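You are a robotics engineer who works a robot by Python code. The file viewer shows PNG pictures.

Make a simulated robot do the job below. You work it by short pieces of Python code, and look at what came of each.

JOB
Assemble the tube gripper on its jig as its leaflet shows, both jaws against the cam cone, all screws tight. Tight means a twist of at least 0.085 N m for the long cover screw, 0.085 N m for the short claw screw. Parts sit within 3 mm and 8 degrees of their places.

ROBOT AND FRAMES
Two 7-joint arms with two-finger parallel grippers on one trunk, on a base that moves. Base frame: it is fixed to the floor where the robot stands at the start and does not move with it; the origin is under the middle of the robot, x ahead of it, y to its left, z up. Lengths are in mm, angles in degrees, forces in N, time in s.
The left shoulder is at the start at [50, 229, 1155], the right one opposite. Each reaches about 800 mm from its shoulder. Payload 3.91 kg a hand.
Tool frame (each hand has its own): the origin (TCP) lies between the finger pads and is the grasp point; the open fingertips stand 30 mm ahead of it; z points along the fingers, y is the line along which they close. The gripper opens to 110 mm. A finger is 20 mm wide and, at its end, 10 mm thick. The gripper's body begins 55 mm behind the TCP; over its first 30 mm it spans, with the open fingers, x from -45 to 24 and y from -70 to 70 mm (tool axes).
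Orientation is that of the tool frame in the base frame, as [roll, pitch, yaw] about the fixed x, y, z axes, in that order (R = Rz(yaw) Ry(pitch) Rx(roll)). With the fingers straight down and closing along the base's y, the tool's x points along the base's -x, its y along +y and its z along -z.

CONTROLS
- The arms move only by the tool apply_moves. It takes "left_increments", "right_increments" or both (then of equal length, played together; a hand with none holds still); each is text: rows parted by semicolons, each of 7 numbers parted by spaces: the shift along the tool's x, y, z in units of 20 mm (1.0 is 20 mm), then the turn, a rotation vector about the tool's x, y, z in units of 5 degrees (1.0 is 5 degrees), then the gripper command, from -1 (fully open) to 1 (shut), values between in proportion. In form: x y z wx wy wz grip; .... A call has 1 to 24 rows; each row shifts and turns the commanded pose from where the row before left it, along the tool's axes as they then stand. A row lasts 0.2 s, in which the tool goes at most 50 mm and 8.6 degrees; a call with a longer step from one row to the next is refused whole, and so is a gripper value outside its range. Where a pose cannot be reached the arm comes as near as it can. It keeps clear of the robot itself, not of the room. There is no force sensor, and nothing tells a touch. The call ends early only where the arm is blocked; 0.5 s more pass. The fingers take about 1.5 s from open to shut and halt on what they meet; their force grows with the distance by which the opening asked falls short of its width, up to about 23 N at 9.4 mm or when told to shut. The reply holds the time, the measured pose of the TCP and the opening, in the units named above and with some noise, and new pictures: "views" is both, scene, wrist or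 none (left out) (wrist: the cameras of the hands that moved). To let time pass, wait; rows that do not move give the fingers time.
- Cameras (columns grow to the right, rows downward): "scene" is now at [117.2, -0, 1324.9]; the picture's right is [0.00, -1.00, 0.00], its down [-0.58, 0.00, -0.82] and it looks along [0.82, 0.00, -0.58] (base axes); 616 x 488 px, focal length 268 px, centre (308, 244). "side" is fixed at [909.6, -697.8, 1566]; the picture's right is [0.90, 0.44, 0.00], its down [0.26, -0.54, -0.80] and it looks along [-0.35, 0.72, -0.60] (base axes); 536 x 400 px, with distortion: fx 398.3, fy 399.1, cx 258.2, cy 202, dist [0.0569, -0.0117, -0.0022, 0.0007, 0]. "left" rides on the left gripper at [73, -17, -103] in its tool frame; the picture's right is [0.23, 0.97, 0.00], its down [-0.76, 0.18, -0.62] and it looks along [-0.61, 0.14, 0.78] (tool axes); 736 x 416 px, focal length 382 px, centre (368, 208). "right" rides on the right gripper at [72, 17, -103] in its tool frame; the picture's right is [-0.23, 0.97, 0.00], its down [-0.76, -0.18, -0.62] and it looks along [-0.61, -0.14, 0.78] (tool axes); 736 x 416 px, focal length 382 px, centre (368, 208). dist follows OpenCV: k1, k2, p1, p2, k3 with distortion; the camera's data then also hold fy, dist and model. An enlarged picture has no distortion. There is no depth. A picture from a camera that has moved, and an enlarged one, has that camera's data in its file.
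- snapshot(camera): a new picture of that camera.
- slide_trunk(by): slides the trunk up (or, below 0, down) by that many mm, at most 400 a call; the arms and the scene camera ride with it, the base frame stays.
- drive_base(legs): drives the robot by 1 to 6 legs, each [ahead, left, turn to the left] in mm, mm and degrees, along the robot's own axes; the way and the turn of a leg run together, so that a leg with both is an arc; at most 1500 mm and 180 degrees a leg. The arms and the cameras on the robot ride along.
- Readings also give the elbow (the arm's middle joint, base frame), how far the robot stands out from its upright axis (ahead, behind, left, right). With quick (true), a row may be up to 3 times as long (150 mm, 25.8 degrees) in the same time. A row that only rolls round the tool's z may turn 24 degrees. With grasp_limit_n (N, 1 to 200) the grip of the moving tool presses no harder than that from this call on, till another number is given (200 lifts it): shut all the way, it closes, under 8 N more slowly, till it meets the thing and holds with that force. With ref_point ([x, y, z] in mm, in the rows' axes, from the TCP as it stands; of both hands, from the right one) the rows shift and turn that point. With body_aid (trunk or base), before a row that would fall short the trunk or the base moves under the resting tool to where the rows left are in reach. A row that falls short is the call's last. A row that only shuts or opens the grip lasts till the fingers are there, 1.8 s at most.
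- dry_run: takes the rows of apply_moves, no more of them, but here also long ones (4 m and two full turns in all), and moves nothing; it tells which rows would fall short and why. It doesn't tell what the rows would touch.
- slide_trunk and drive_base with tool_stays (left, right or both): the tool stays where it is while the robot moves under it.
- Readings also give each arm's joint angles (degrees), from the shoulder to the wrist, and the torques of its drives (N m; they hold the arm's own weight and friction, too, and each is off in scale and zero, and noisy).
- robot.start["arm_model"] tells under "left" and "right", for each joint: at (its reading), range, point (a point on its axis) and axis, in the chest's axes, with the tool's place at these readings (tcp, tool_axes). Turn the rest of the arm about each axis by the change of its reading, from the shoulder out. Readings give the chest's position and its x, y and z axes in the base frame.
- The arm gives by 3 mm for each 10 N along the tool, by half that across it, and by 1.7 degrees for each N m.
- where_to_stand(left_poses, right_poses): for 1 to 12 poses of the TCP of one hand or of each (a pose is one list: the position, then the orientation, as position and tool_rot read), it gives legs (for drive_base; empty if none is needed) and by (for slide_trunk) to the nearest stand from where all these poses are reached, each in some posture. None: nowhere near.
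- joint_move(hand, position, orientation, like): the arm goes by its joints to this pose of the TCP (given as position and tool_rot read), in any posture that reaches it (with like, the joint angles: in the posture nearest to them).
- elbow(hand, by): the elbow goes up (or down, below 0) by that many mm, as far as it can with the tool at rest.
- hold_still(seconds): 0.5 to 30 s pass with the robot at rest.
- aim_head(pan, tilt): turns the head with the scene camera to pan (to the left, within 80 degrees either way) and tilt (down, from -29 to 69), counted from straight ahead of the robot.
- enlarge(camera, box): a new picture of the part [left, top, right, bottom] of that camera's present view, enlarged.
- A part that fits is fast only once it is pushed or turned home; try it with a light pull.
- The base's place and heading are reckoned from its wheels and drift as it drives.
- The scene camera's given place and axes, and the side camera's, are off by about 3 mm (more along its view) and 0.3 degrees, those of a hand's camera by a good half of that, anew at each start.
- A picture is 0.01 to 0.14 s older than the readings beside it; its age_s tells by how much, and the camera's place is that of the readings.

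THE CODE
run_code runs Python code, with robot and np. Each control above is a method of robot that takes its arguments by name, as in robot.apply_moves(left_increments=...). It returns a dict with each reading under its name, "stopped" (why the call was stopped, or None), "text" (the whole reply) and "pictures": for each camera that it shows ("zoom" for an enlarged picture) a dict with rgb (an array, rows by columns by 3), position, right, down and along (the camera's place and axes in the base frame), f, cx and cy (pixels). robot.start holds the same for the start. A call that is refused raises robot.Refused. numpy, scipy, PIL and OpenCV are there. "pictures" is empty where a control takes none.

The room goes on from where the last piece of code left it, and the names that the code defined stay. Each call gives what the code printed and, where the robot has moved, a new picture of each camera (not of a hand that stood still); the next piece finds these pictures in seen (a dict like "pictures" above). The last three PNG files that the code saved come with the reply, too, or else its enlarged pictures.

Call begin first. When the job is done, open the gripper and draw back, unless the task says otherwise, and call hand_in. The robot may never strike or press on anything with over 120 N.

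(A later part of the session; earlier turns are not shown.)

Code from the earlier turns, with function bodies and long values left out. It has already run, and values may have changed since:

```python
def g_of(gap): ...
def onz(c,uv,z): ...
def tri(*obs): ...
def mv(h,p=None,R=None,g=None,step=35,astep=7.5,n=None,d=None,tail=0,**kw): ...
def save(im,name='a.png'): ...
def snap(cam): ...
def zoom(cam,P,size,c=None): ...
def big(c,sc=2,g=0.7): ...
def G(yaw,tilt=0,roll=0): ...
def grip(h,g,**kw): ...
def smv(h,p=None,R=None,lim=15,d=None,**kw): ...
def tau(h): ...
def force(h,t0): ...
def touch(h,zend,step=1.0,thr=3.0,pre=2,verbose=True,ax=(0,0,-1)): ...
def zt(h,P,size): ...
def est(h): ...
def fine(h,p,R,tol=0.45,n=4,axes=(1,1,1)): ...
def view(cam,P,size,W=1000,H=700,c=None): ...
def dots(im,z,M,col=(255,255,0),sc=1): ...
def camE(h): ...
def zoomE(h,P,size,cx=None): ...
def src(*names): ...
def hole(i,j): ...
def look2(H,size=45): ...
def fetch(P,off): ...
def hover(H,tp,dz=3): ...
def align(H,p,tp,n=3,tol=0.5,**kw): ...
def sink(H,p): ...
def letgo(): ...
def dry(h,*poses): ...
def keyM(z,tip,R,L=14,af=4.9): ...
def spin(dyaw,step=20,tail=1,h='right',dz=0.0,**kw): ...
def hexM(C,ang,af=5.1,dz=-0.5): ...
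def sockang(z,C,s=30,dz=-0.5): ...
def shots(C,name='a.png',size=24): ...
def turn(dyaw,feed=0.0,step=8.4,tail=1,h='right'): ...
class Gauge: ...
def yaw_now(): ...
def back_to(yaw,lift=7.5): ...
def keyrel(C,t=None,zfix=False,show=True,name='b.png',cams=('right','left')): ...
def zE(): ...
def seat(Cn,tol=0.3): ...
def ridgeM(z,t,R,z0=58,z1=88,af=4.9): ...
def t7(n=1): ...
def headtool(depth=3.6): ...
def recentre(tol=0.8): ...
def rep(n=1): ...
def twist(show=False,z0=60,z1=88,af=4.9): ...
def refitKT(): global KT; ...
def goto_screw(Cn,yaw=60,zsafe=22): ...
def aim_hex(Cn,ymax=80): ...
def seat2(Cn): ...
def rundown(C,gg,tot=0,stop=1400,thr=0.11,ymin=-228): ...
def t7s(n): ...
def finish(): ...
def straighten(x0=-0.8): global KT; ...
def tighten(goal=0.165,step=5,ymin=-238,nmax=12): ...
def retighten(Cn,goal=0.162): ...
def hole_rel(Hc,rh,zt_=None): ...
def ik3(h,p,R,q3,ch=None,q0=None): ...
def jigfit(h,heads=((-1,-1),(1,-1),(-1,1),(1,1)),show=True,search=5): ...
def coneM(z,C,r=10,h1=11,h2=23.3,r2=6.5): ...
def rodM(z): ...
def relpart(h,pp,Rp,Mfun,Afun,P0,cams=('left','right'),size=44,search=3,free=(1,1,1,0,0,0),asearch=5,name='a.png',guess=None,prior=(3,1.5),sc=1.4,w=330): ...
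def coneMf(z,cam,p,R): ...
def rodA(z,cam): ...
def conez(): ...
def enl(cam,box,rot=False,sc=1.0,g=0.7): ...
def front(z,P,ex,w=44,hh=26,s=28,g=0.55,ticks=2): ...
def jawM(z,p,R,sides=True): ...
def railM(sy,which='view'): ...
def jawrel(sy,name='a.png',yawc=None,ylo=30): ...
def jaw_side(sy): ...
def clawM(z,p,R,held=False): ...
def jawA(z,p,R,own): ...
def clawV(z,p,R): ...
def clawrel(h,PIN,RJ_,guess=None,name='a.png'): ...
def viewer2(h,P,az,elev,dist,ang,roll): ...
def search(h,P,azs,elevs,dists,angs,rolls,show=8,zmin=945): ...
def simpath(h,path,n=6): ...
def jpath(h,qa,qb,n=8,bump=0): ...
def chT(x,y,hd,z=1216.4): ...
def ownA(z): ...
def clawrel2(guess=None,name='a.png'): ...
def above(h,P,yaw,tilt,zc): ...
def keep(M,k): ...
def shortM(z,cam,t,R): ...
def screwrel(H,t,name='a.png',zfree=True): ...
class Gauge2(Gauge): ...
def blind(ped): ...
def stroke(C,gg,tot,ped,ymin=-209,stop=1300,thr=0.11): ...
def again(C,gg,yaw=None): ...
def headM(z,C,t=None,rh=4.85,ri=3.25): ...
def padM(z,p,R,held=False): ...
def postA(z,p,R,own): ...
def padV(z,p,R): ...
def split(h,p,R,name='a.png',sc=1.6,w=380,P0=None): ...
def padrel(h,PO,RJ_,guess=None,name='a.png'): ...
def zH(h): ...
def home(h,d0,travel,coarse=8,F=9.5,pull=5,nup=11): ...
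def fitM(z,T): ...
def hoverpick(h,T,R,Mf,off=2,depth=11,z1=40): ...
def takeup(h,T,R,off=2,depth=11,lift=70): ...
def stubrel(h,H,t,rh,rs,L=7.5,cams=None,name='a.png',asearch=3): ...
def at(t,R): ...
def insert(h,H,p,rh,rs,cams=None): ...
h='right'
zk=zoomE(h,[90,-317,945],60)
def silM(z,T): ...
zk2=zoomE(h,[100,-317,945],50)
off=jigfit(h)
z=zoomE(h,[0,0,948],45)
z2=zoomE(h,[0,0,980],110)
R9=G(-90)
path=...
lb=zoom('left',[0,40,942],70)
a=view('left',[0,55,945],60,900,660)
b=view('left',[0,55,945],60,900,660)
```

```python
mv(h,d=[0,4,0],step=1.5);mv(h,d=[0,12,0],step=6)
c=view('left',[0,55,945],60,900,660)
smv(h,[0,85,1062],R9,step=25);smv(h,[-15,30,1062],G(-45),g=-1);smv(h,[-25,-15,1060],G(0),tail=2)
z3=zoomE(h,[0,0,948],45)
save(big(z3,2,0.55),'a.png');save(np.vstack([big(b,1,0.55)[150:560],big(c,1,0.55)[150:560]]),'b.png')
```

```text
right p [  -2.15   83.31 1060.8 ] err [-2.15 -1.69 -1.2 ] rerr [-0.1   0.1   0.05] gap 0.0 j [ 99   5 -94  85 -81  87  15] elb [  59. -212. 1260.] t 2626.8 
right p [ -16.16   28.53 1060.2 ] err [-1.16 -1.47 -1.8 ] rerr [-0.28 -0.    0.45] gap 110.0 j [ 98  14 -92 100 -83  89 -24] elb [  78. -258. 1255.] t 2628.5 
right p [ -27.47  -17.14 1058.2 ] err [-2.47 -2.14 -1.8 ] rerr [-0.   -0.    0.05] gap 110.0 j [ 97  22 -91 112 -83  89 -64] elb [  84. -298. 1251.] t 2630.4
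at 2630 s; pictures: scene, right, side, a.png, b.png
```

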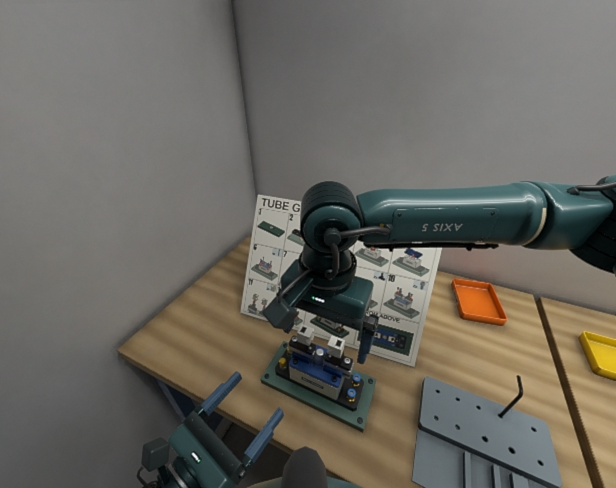

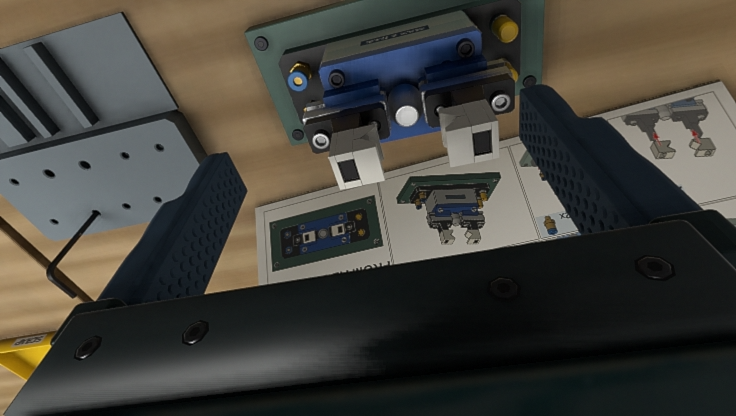

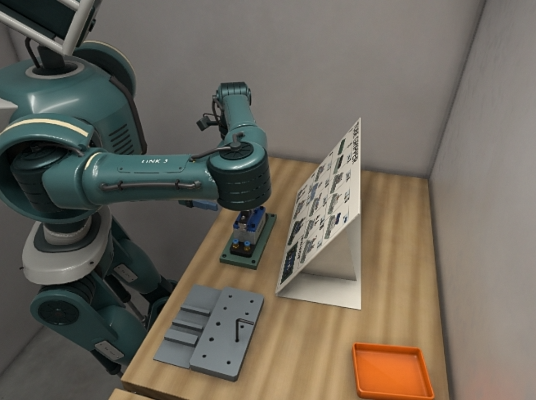

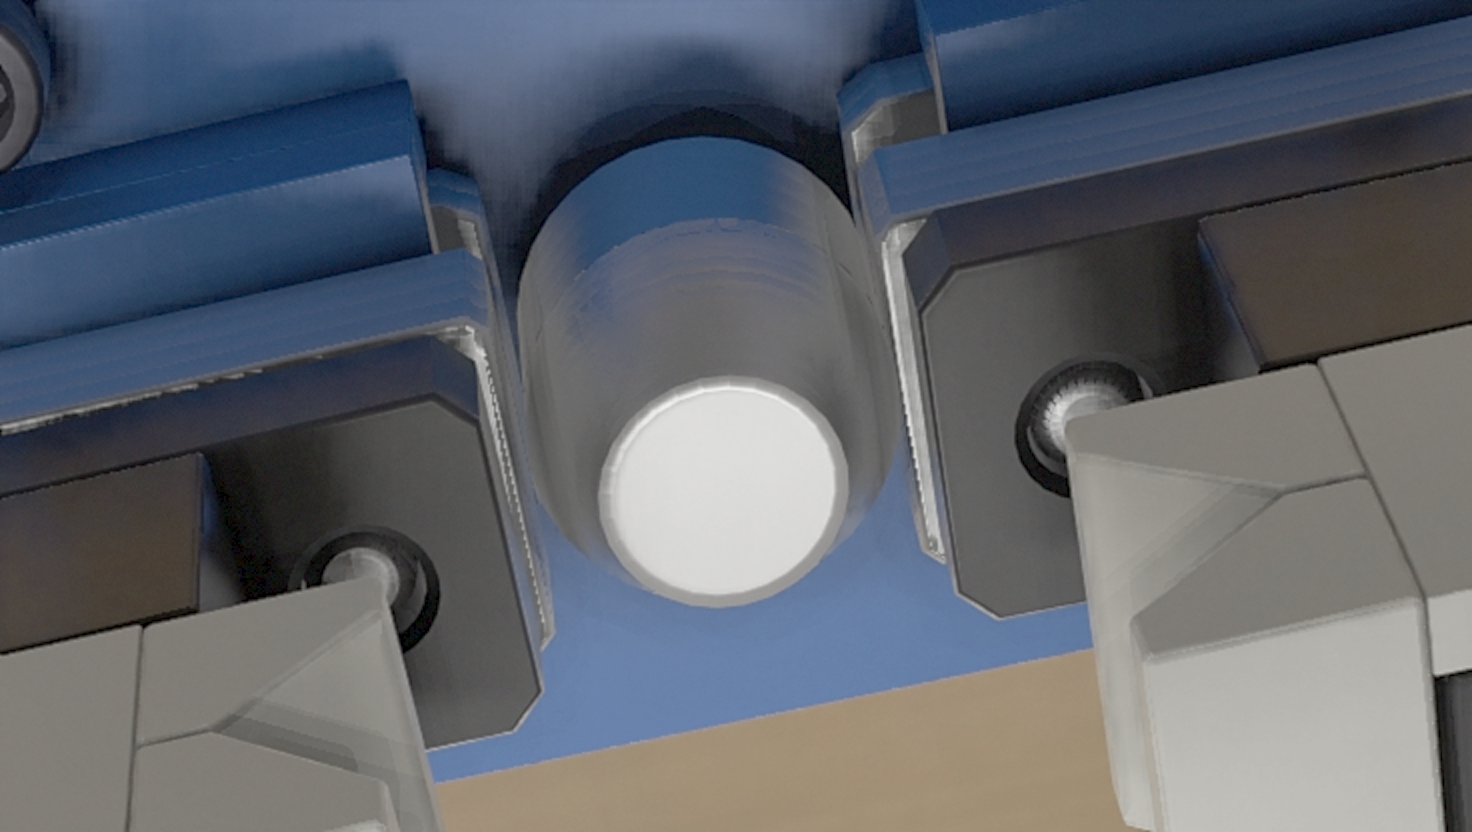

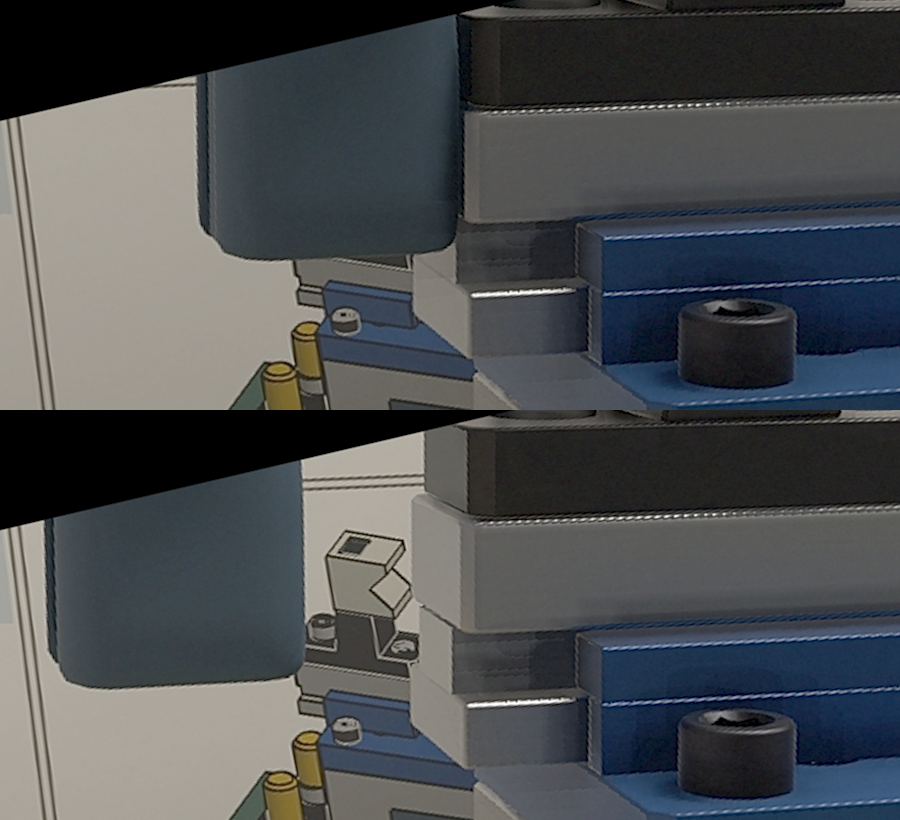

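```python
smv(h,[-10,-50,1062],G(-45),g=1);smv(h,[0,-85,1060],R9,tail=3);smv(h,[1.5,-84,990],R9,step=20);mv(h,[1.5,-84,970],step=10,tail=2);fine(h,[0,-80,968.5],R9,tol=0.8,n=2)
a=view('scene',[0,-60,945],70,900,660)
mv(h,d=[0,7,0],step=4,tail=1)
hit=touch(h,9,step=0.6,thr=3.3,ax=(0,1,0));print(est(h)[0])
b=view('scene',[0,-60,945],70,900,660)
save(np.hstack([big(a,1,0.55),big(b,1,0.55)]))
```

```text
right p [ -12.39  -51.89 1059.9 ] err [-2.39 -1.89 -2.1 ] rerr [ 0.14 -0.   -0.05] gap 0.0 j [ 99  29 -93 116 -82  88 -22] elb [  83. -336. 1256.] t 2632.2 
right p [  -1.76  -87.43 1058.6 ] err [-1.76 -2.43 -1.4 ] rerr [-0.2  -0.1  -0.05] gap 0.0 j [100  36 -94 121 -82  87  20] elb [  84. -376. 1260.] t 2634.1 
right p [ -0.62 -86.48 988.  ] err [-2.12 -2.48 -2.  ] rerr [-0.2  -0.1   0.05] gap 0.0 j [  93   35 -101  121  -93   81   21] elb [  89. -369. 1225.] t 2635.3 
fine right err [ 0.53  0.65 -0.97] [-0.11 -0.17  0.1 ]
touch True cmd [  2.09 -64.95 970.79] fk [  0.31 -69.2  969.15] F [-0.9  1.   1.7  1.3  2.2  2.2  3.1  5.   6.5]
[  0.22 -69.03 969.  ]
at 2642 s; pictures: scene, right, side, a.png
```

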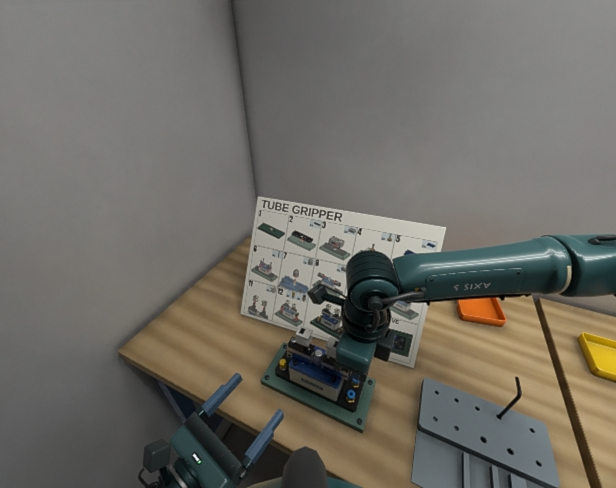

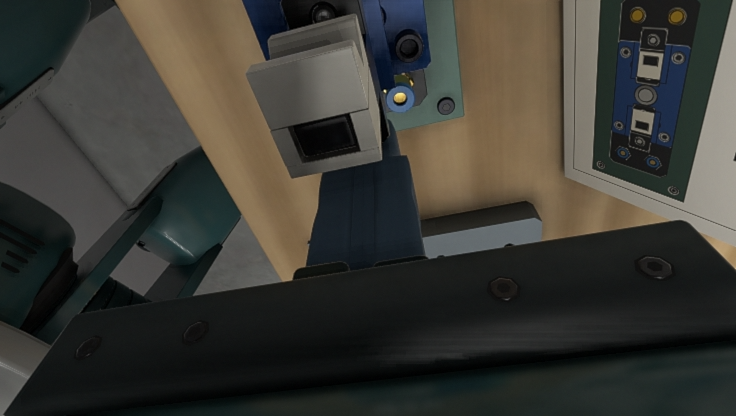

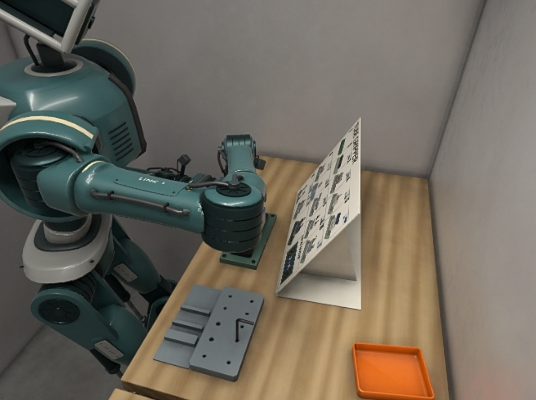

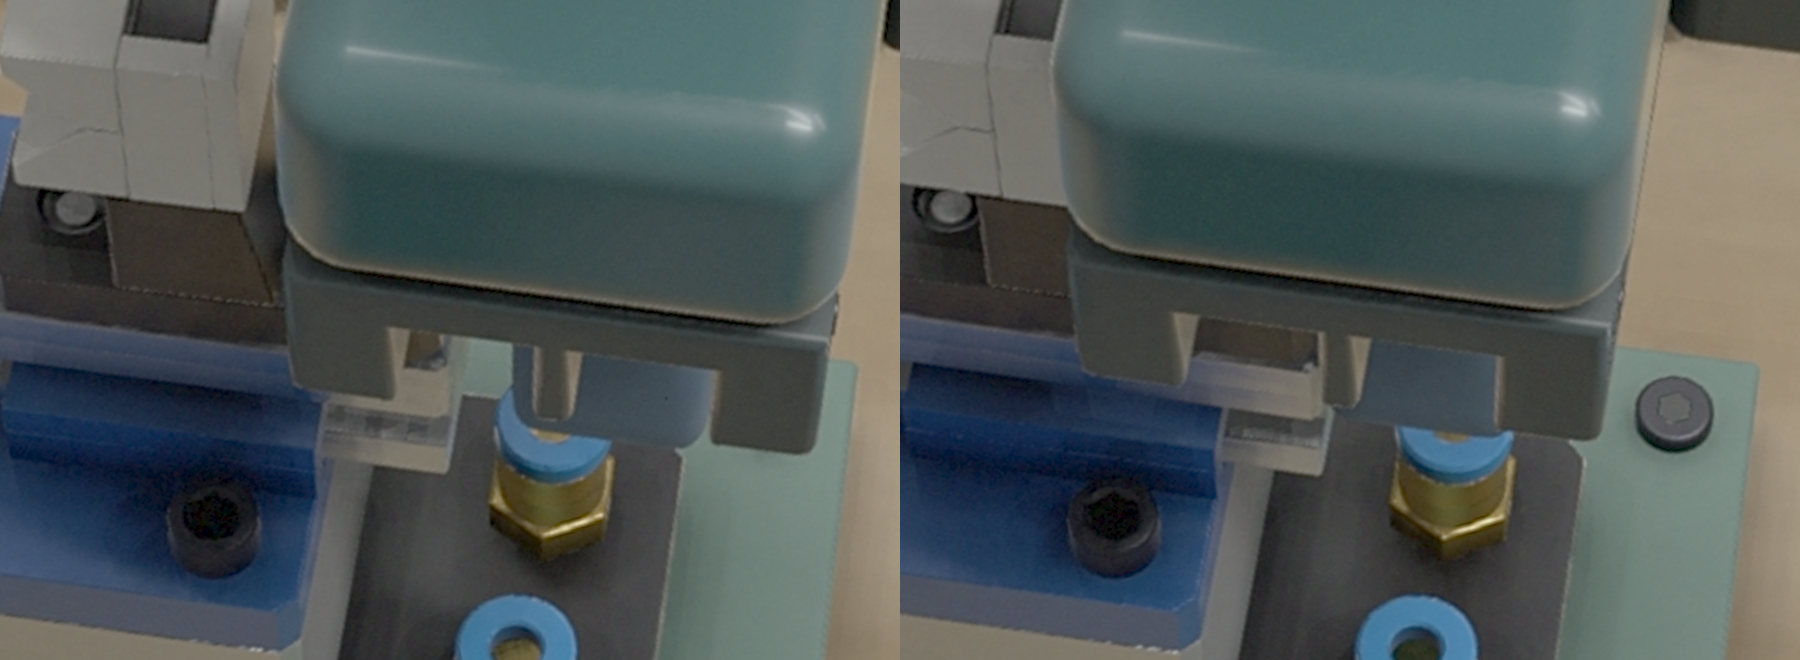

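```python
d1=view('left',[0,55,945],60,900,660);e1=view('left',[0,0,945],50,900,660)
mv(h,d=[0,-4,0],step=1.5);mv(h,d=[0,-12,0],step=6)
d2=view('left',[0,55,945],60,900,660);e2=view('left',[0,0,945],50,900,660)
smv(h,[0,-85,1062],R9,step=25);smv(h,[-15,-50,1062],G(-45),g=-1);smv(h,[-25,-15,1060],G(0),tail=2)
z4=zoomE(h,[0,0,948],45)
save(big(z4,2,0.55),'a.png');save(np.hstack([np.vstack([big(d1,1,0.55)[150:560],big(d2,1,0.55)[150:560]]),np.vstack([big(e1,1,0.55)[150:560],big(e2,1,0.55)[150:560]])]),'b.png')
```

```text
right p [  -0.32  -87.94 1058.9 ] err [-0.32 -2.94 -3.1 ] rerr [-0.2  -0.1   0.05] gap 0.0 j [101  36 -95 121 -82  87  20] elb [  82. -371. 1264.] t 2645.3 
right p [ -16.39  -53.75 1060.9 ] err [-1.39 -3.75 -1.1 ] rerr [-0.14 -0.28  0.05] gap 109.4 j [ 98  28 -92 117 -83  88 -21] elb [  86. -335. 1259.] t 2646.9 
right p [ -27.68  -17.92 1056.3 ] err [-2.68 -2.92 -3.7 ] rerr [-0.1   0.2  -0.05] gap 109.4 j [ 96  21 -91 112 -84  89 -64] elb [  87. -297. 1249.] t 2648.8
at 2649 s; pictures: scene, right, side, a.png, b.png
```

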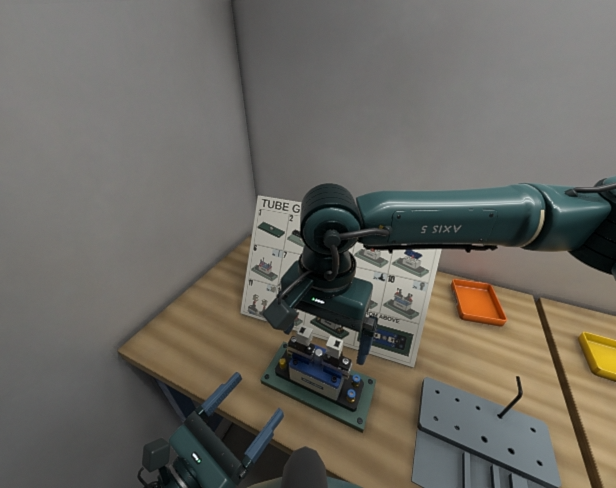

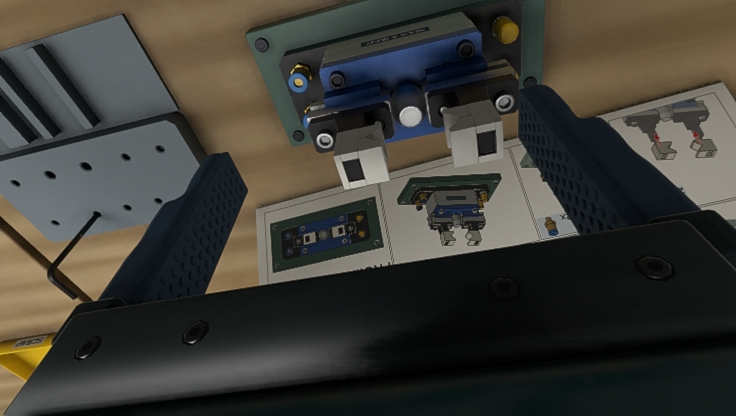

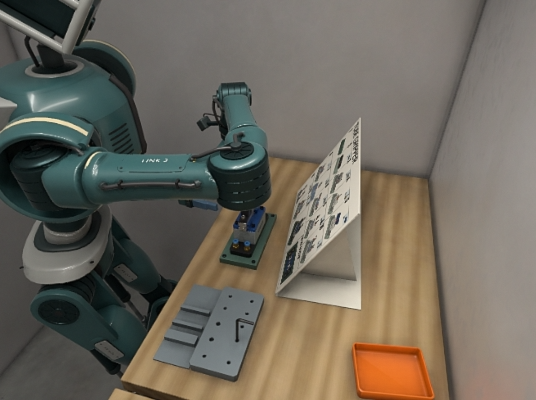

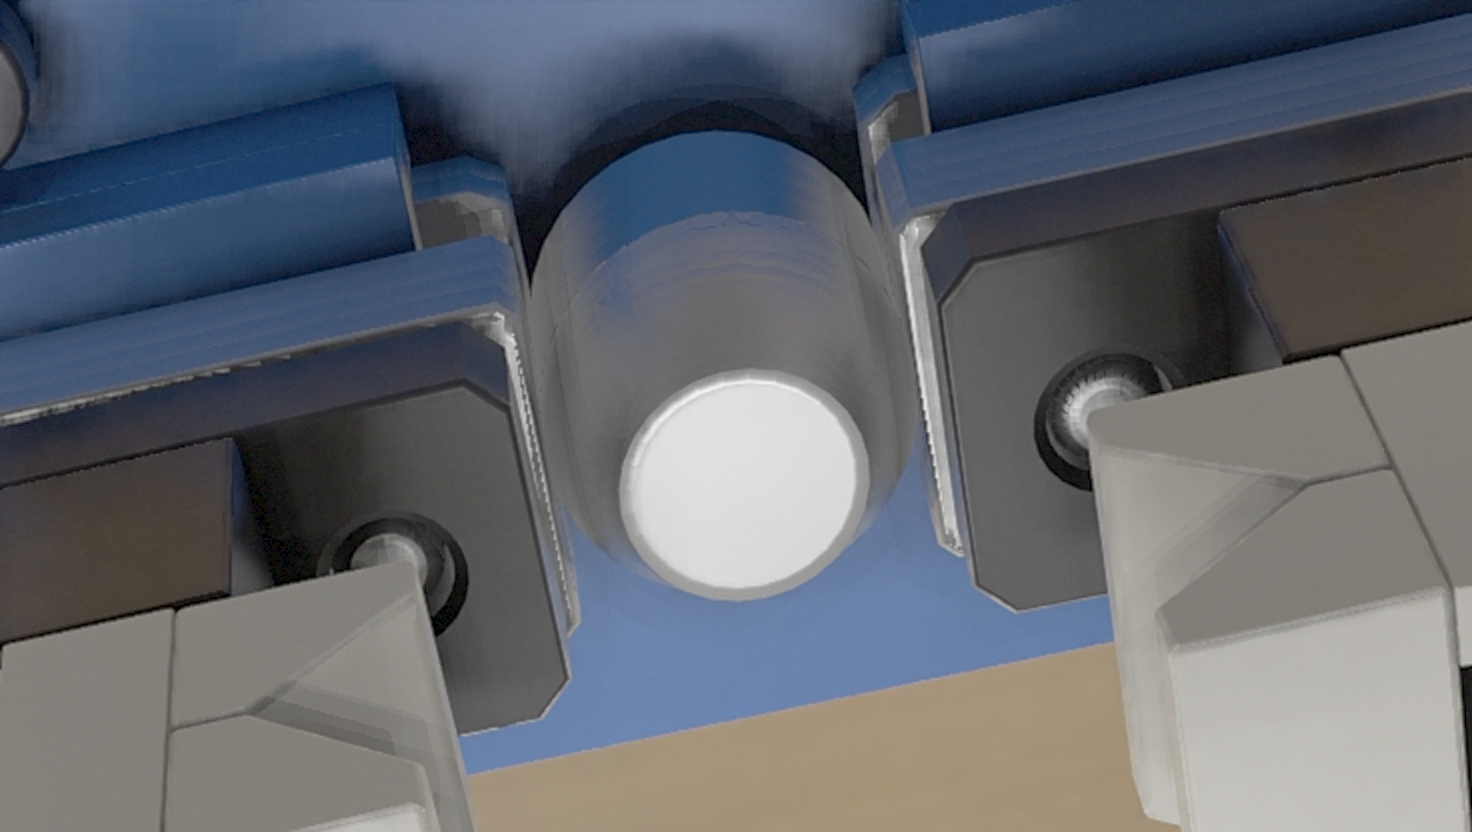

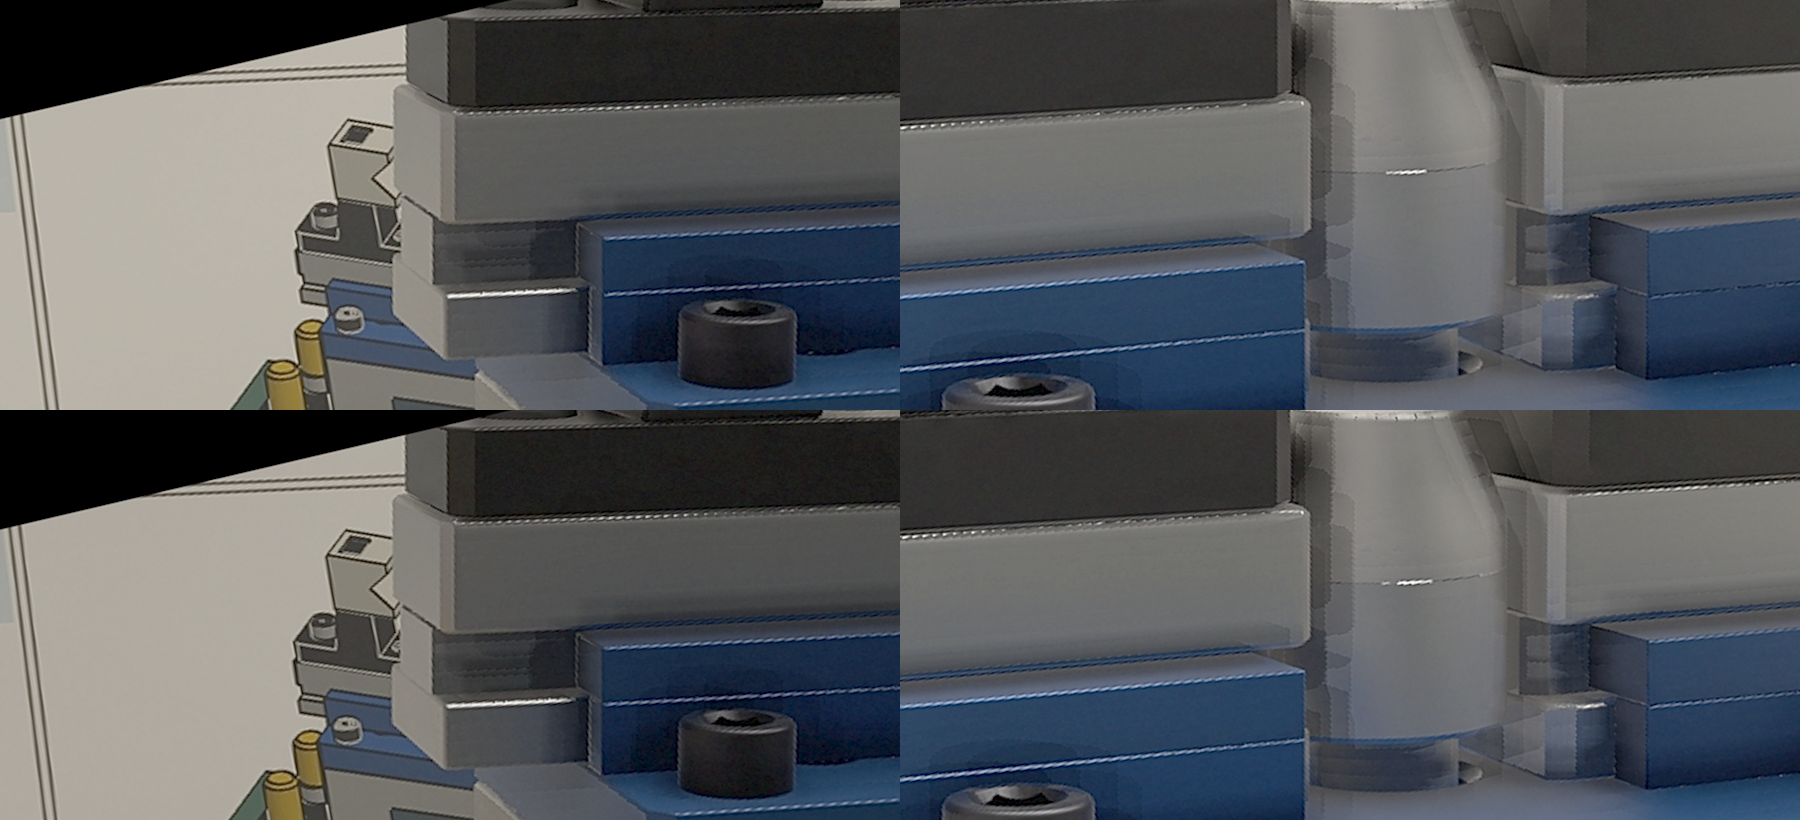

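```python
smv(h,[20,-150,1070],G(0));smv(h,[70,-290,1040],G(0),g=g_of(26));smv(h,[76,-318,1000],G(0),step=15,tail=2)
zA=zoomE(h,[82,-318,920],90)
save(big(zA,2,0.6),'a.png')
```

```text
right p [  19.42 -151.83 1067.2 ] err [-0.58 -1.83 -2.8 ] rerr [ 0.2   0.1  -0.15] gap 109.4 j [ 97  50 -90 128 -83  92 -77] elb [  65. -449. 1244.] t 2650.3 
right p [  69.68 -292.06 1039.  ] err [-0.32 -2.06 -1.  ] rerr [-0.1   0.   -0.05] gap 26.1 j [  92   80  -90  130  -88   91 -104] elb [ -22. -579. 1222.] t 2651.7 
right p [  75.15 -319.8   999.3 ] err [-0.85 -1.8  -0.7 ] rerr [-0.2   0.   -0.05] gap 26.1 j [  87   85  -93  129  -94   86 -110] elb [ -48. -594. 1214.] t 2653.0
at 2653 s; pictures: scene, right, side, a.png
```

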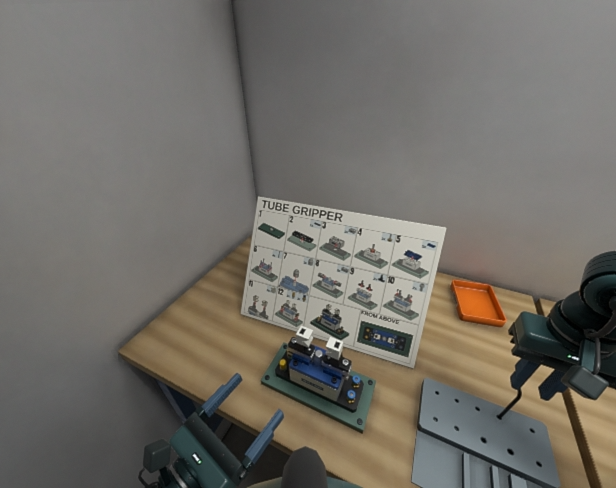

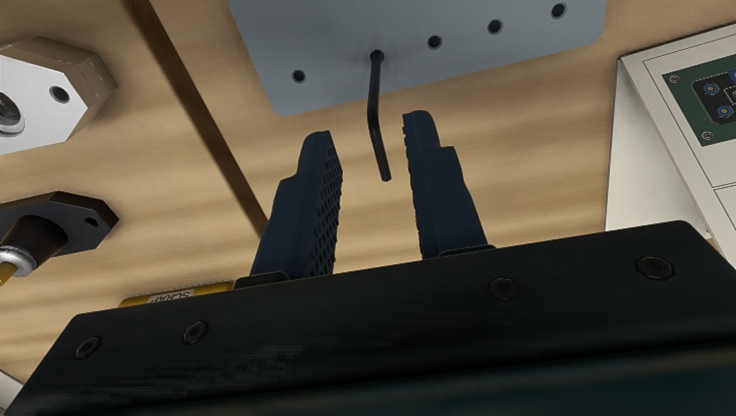

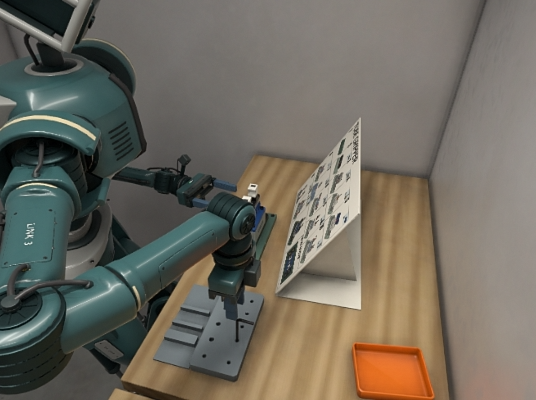

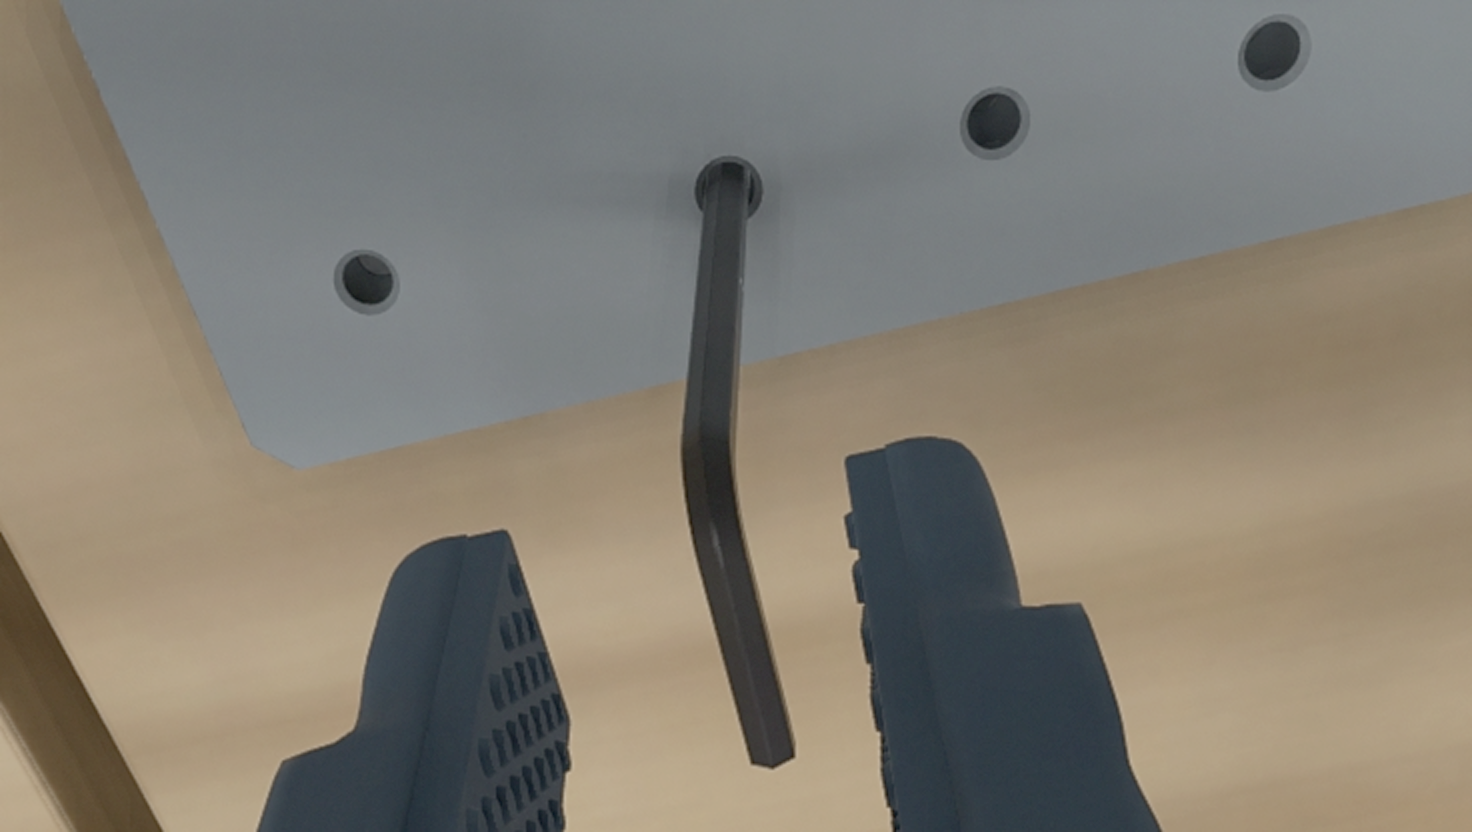

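```python
Hk=onz(zA,np.array([728,190])/2,870.0);print('hole',Hk)
print('end',tri((zA,np.array([771,750])/2),(zk2,np.array([1430-883,240])/1.2),(zk,np.array([831,28])/1.6)))
print('bend',tri((zA,np.array([709,470])/2),(zk2,np.array([1122-883,283])/1.2),(zk,np.array([478,88])/1.6)))
for zz_ in (941.5,944): print(onz(zA,np.array([771,750])/2,zz_),onz(zA,np.array([709,470])/2,zz_))
```

```text
hole [  73.73 -316.46  870.  ]
end (array([ 111.46, -321.05,  942.02]), [0.7, 0.36, 0.78])
bend (array([  78.64, -320.26,  939.73]), [0.27, 0.56, 0.71])
[ 111.06 -320.74  941.5 ] [  77.51 -320.09  941.5 ]
[ 109.38 -320.48  944.  ] [  76.36 -319.84  944.  ]
at 2653 s; pictures: none, as the robot has not moved
```

```python
RK=G(-1.5,-2.2,2.4);PK=np.array([75.4,-320.0,945.5]);ax=RK[:,2]
mv(h,PK-ax*45,RK,step=10,tail=1);fine(h,PK-ax*42,RK,tol=0.7,n=2)
mv(h,d=ax*34,step=10,tail=1);mv(h,d=PK-est(h)[0],step=4,tail=1);print(est(h)[0]-PK)
zz=zt(h,[0,0,25],60);im1=big(zz,1.2,0.6)
grip(h,1);t0=tau(h);F=[]
for i in range(8): mv(h,d=-ax*3.2);F.append(np.round(force(h,t0),1))
print(np.array(F).T)
smv(h,d=[0,0,60],R=G(0),step=15)
KT=np.array([-1.5,0.1,95.3]);print(refitKT(),KT)
zz=zt(h,KT,40);im2=big(zz,1.2,0.6);dots(im2,zz,keyM(zz,KT,np.eye(3)),sc=1.2);save(np.hstack([im1,im2]))
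```

```text
fine right err [-0.08  0.34 -0.37] [-0.16 -0.07  0.24]
[ 1.41  2.31 -0.89]
gap 4.7 
[[ 1.8  1.3  1.1  1.6  1.5  0.8  0.5  1.2]
 [ 2.3  2.9  1.   2.   3.3  3.4  3.5  3.5]
 [-3.2 -1.6 -1.6 -1.4 -2.4 -1.1 -0.5 -2. ]]
right p [  76.77 -319.72 1030.9 ] err [-1.9  -2.6  -0.91] rerr [-0.1  -0.2   0.15] gap 4.7 j [  88   85  -87  129  -90   90 -111] elb [ -48. -592. 1219.] t 2664.0 
0.5166666666666667 [-1.5  0.1 95.3]
at 2664 s; pictures: scene, right, side, a.png
```

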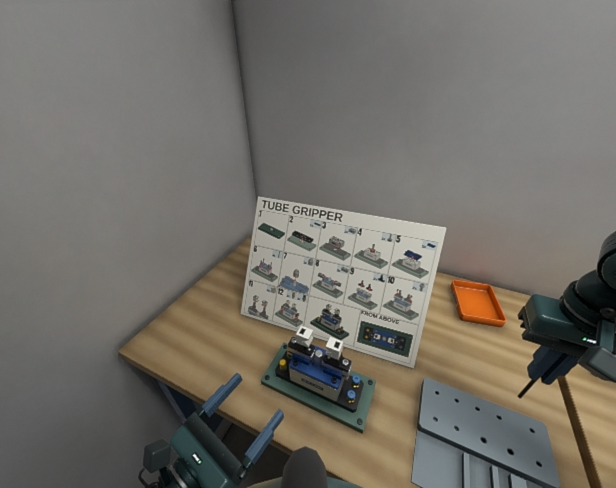

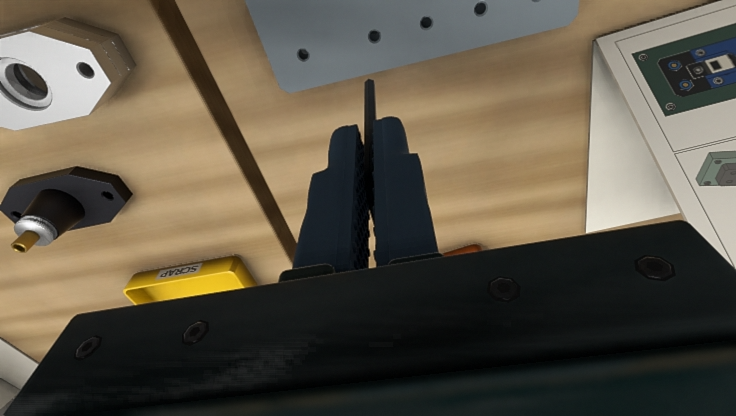

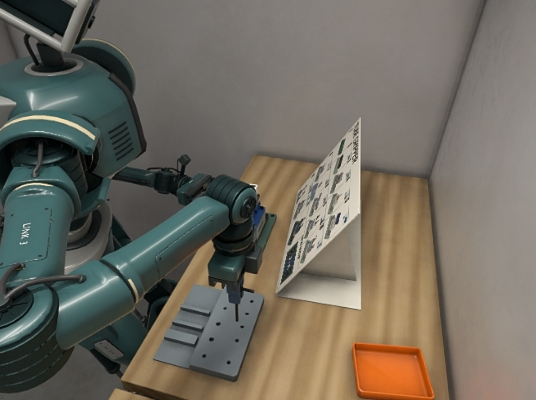

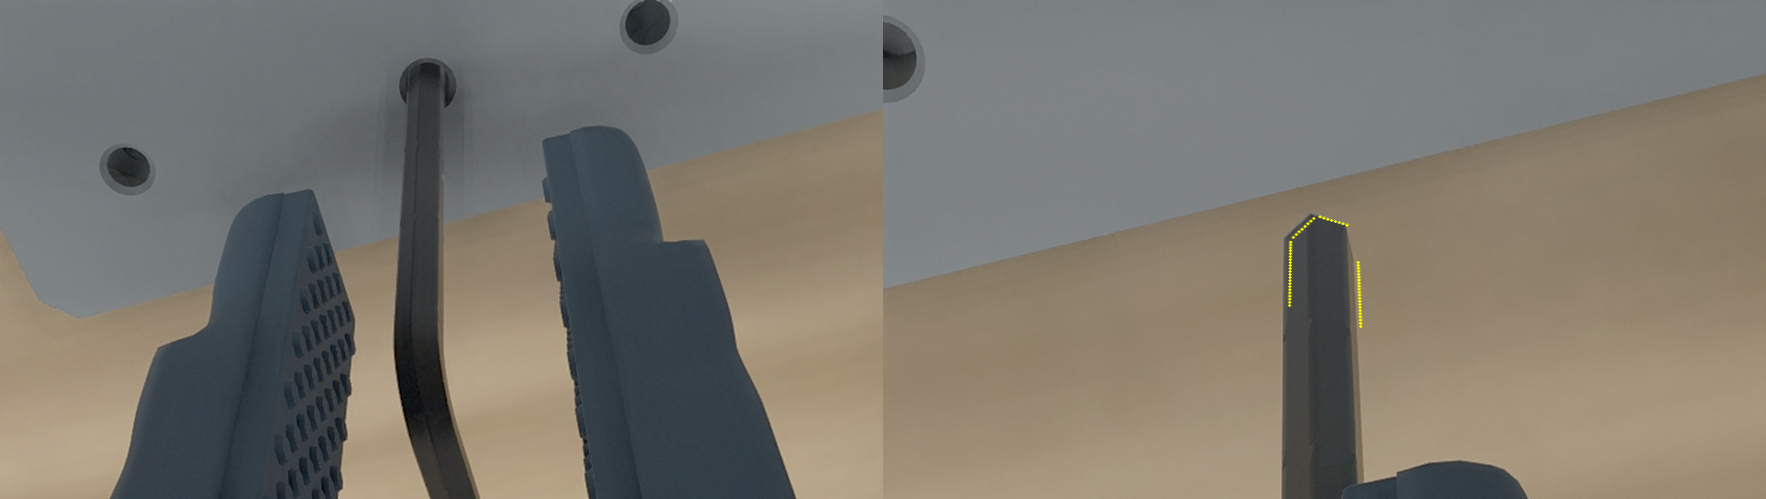

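```python
KT=np.array([-1.5,-0.3,95.3])
smv(h,[70,-300,1125],G(0));smv(h,[0,1,1125],G(0));smv(h,[0,2,1080],G(0),step=12,tail=1)
tgt=np.array([0,0.3,966.]);fine(h,tgt-G(0)@KT,G(0),tol=0.7,n=3)
a=view('left',[0,0,950],55,900,660);b=zoomE(h,[0,0,960],36)
save(np.hstack([big(a,1,0.55),big(b,660/416,0.55)[:,200:1000]]))
```

```text
right p [  68.9  -301.84 1124.6 ] err [-1.1  -1.84 -0.4 ] rerr [-0.1  -0.2   0.15] gap 4.7 j [  97   79  -77  127  -77  105 -105] elb [ -22. -578. 1234.] t 2665.0 
right p [  -0.65   -1.04 1122.  ] err [-0.65 -2.04 -3.  ] rerr [-0.1  -0.2   0.05] gap 4.7 j [100  19 -83 103 -79  98 -70] elb [  80. -286. 1269.] t 2667.3 
right p [  -3.34   -1.46 1076.5 ] err [-3.34 -3.46 -3.5 ] rerr [ 0.   -0.2   0.15] gap 4.7 j [ 95  20 -87 105 -84  94 -69] elb [  84. -289. 1248.] t 2668.4 
fine right err [-0.44  0.25  0.02] [ 0.04 -0.22  0.09]
at 2670 s; pictures: scene, right, side, a.png
```

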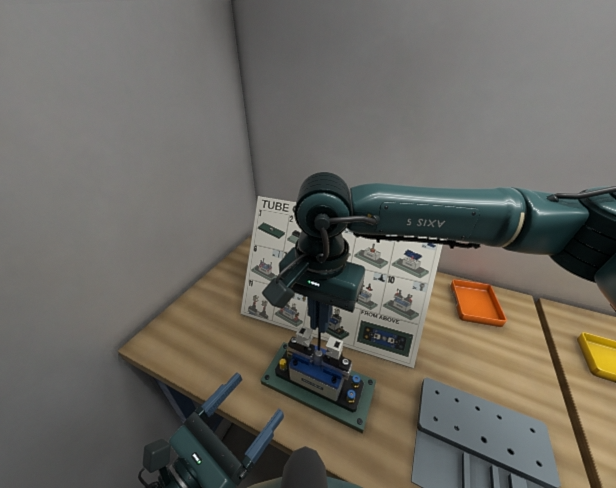

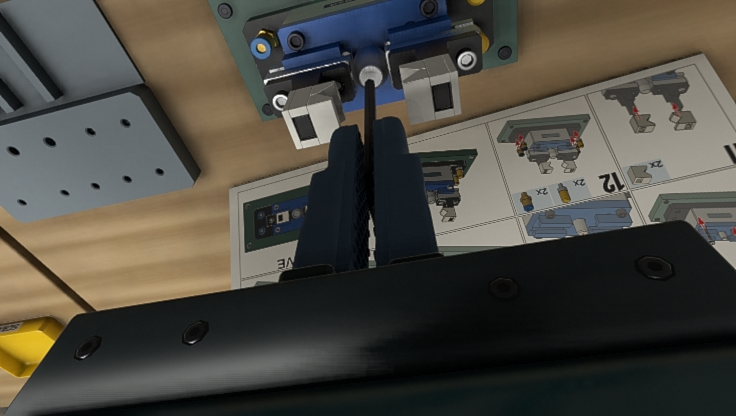

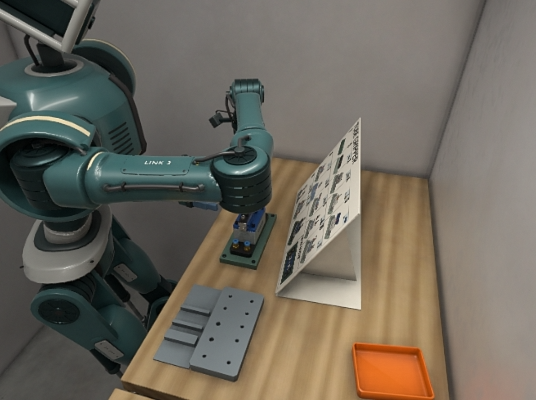

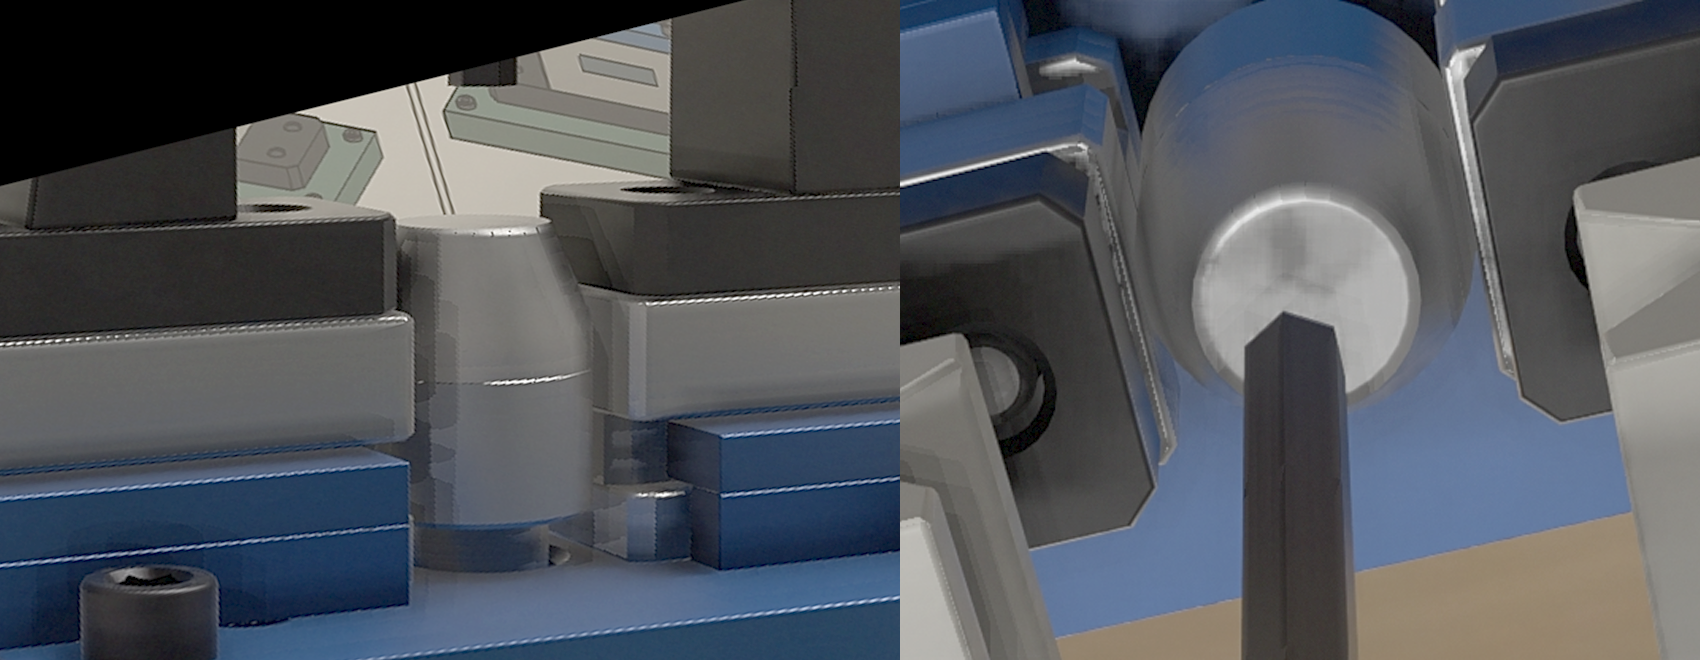

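```python
mv(h,d=[0,0.4,-6],step=3,tail=1)
t0=tau(h);out=[];z0=zH(h)
for i in range(20):
    mv(h,d=[0,0,-0.8]);f=force(h,t0);out.append((round(zH(h)-z0,1),round(f[2],1)))
    if f[2]>11.5: break
print(out,np.round(f,1))
b=view('left',[0,0,950],55,900,660)
mv(h,d=[0,0,5],step=1.2);mv(h,d=[0,0,10],step=4,tail=2)
c=view('left',[0,0,950],55,900,660)
save(np.hstack([big(x,1,0.55)[:,250:800] for x in (a,b,c)]))
```

```text
[(-0.5, 0.6), (-1.6, -0.1), (-2.6, 0.6), (-3.5, 0.6), (-3.5, -0.6), (-5.0, 0.6), (-6.0, 0.7), (-6.0, 3.3), (-6.1, 5.1), (-6.0, 6.5), (-6.3, 6.7), (-6.4, 10.2), (-6.4, 12.6)] [ 0.4 -2.5 12.6]
at 2679 s; pictures: scene, side, a.png
```

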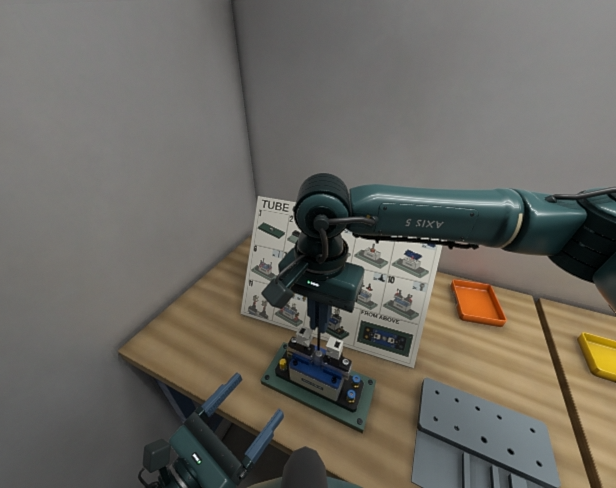

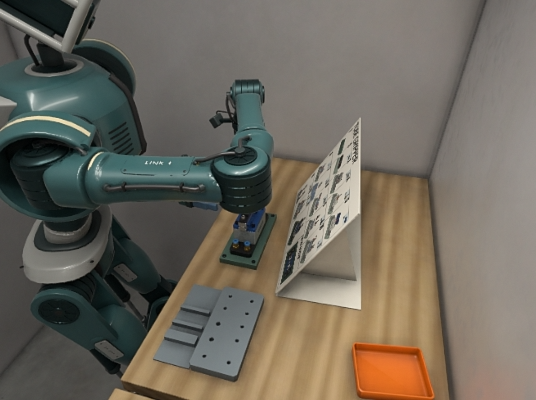

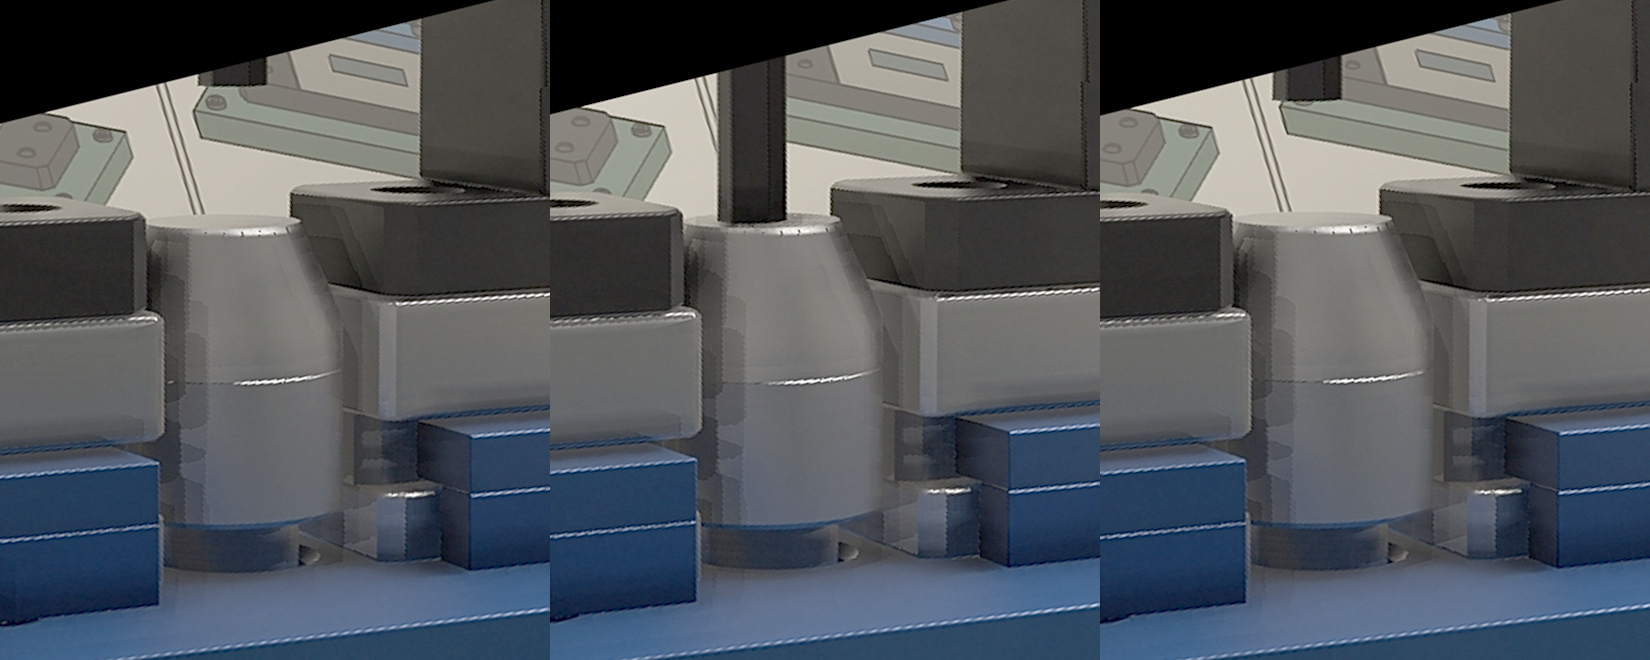

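```python
ln=zoom('left',[0,40,942],70)
ims=[front(x,np.array([0,0,944.]),[0,-1,0],w=40,hh=36,s=22) for x in (lb,ln)]
save(np.hstack(ims),'a.png')
r=robot.enlarge(camera='scene',box=[240,200,340,290]);im=r['pictures']['zoom']['rgb'];print(im.shape)
rr=snap('right');save(big(rr,1.5,0.7),'b.png')
```

```text
(488, 616, 3)
at 2679 s; pictures: a.png, b.png
```

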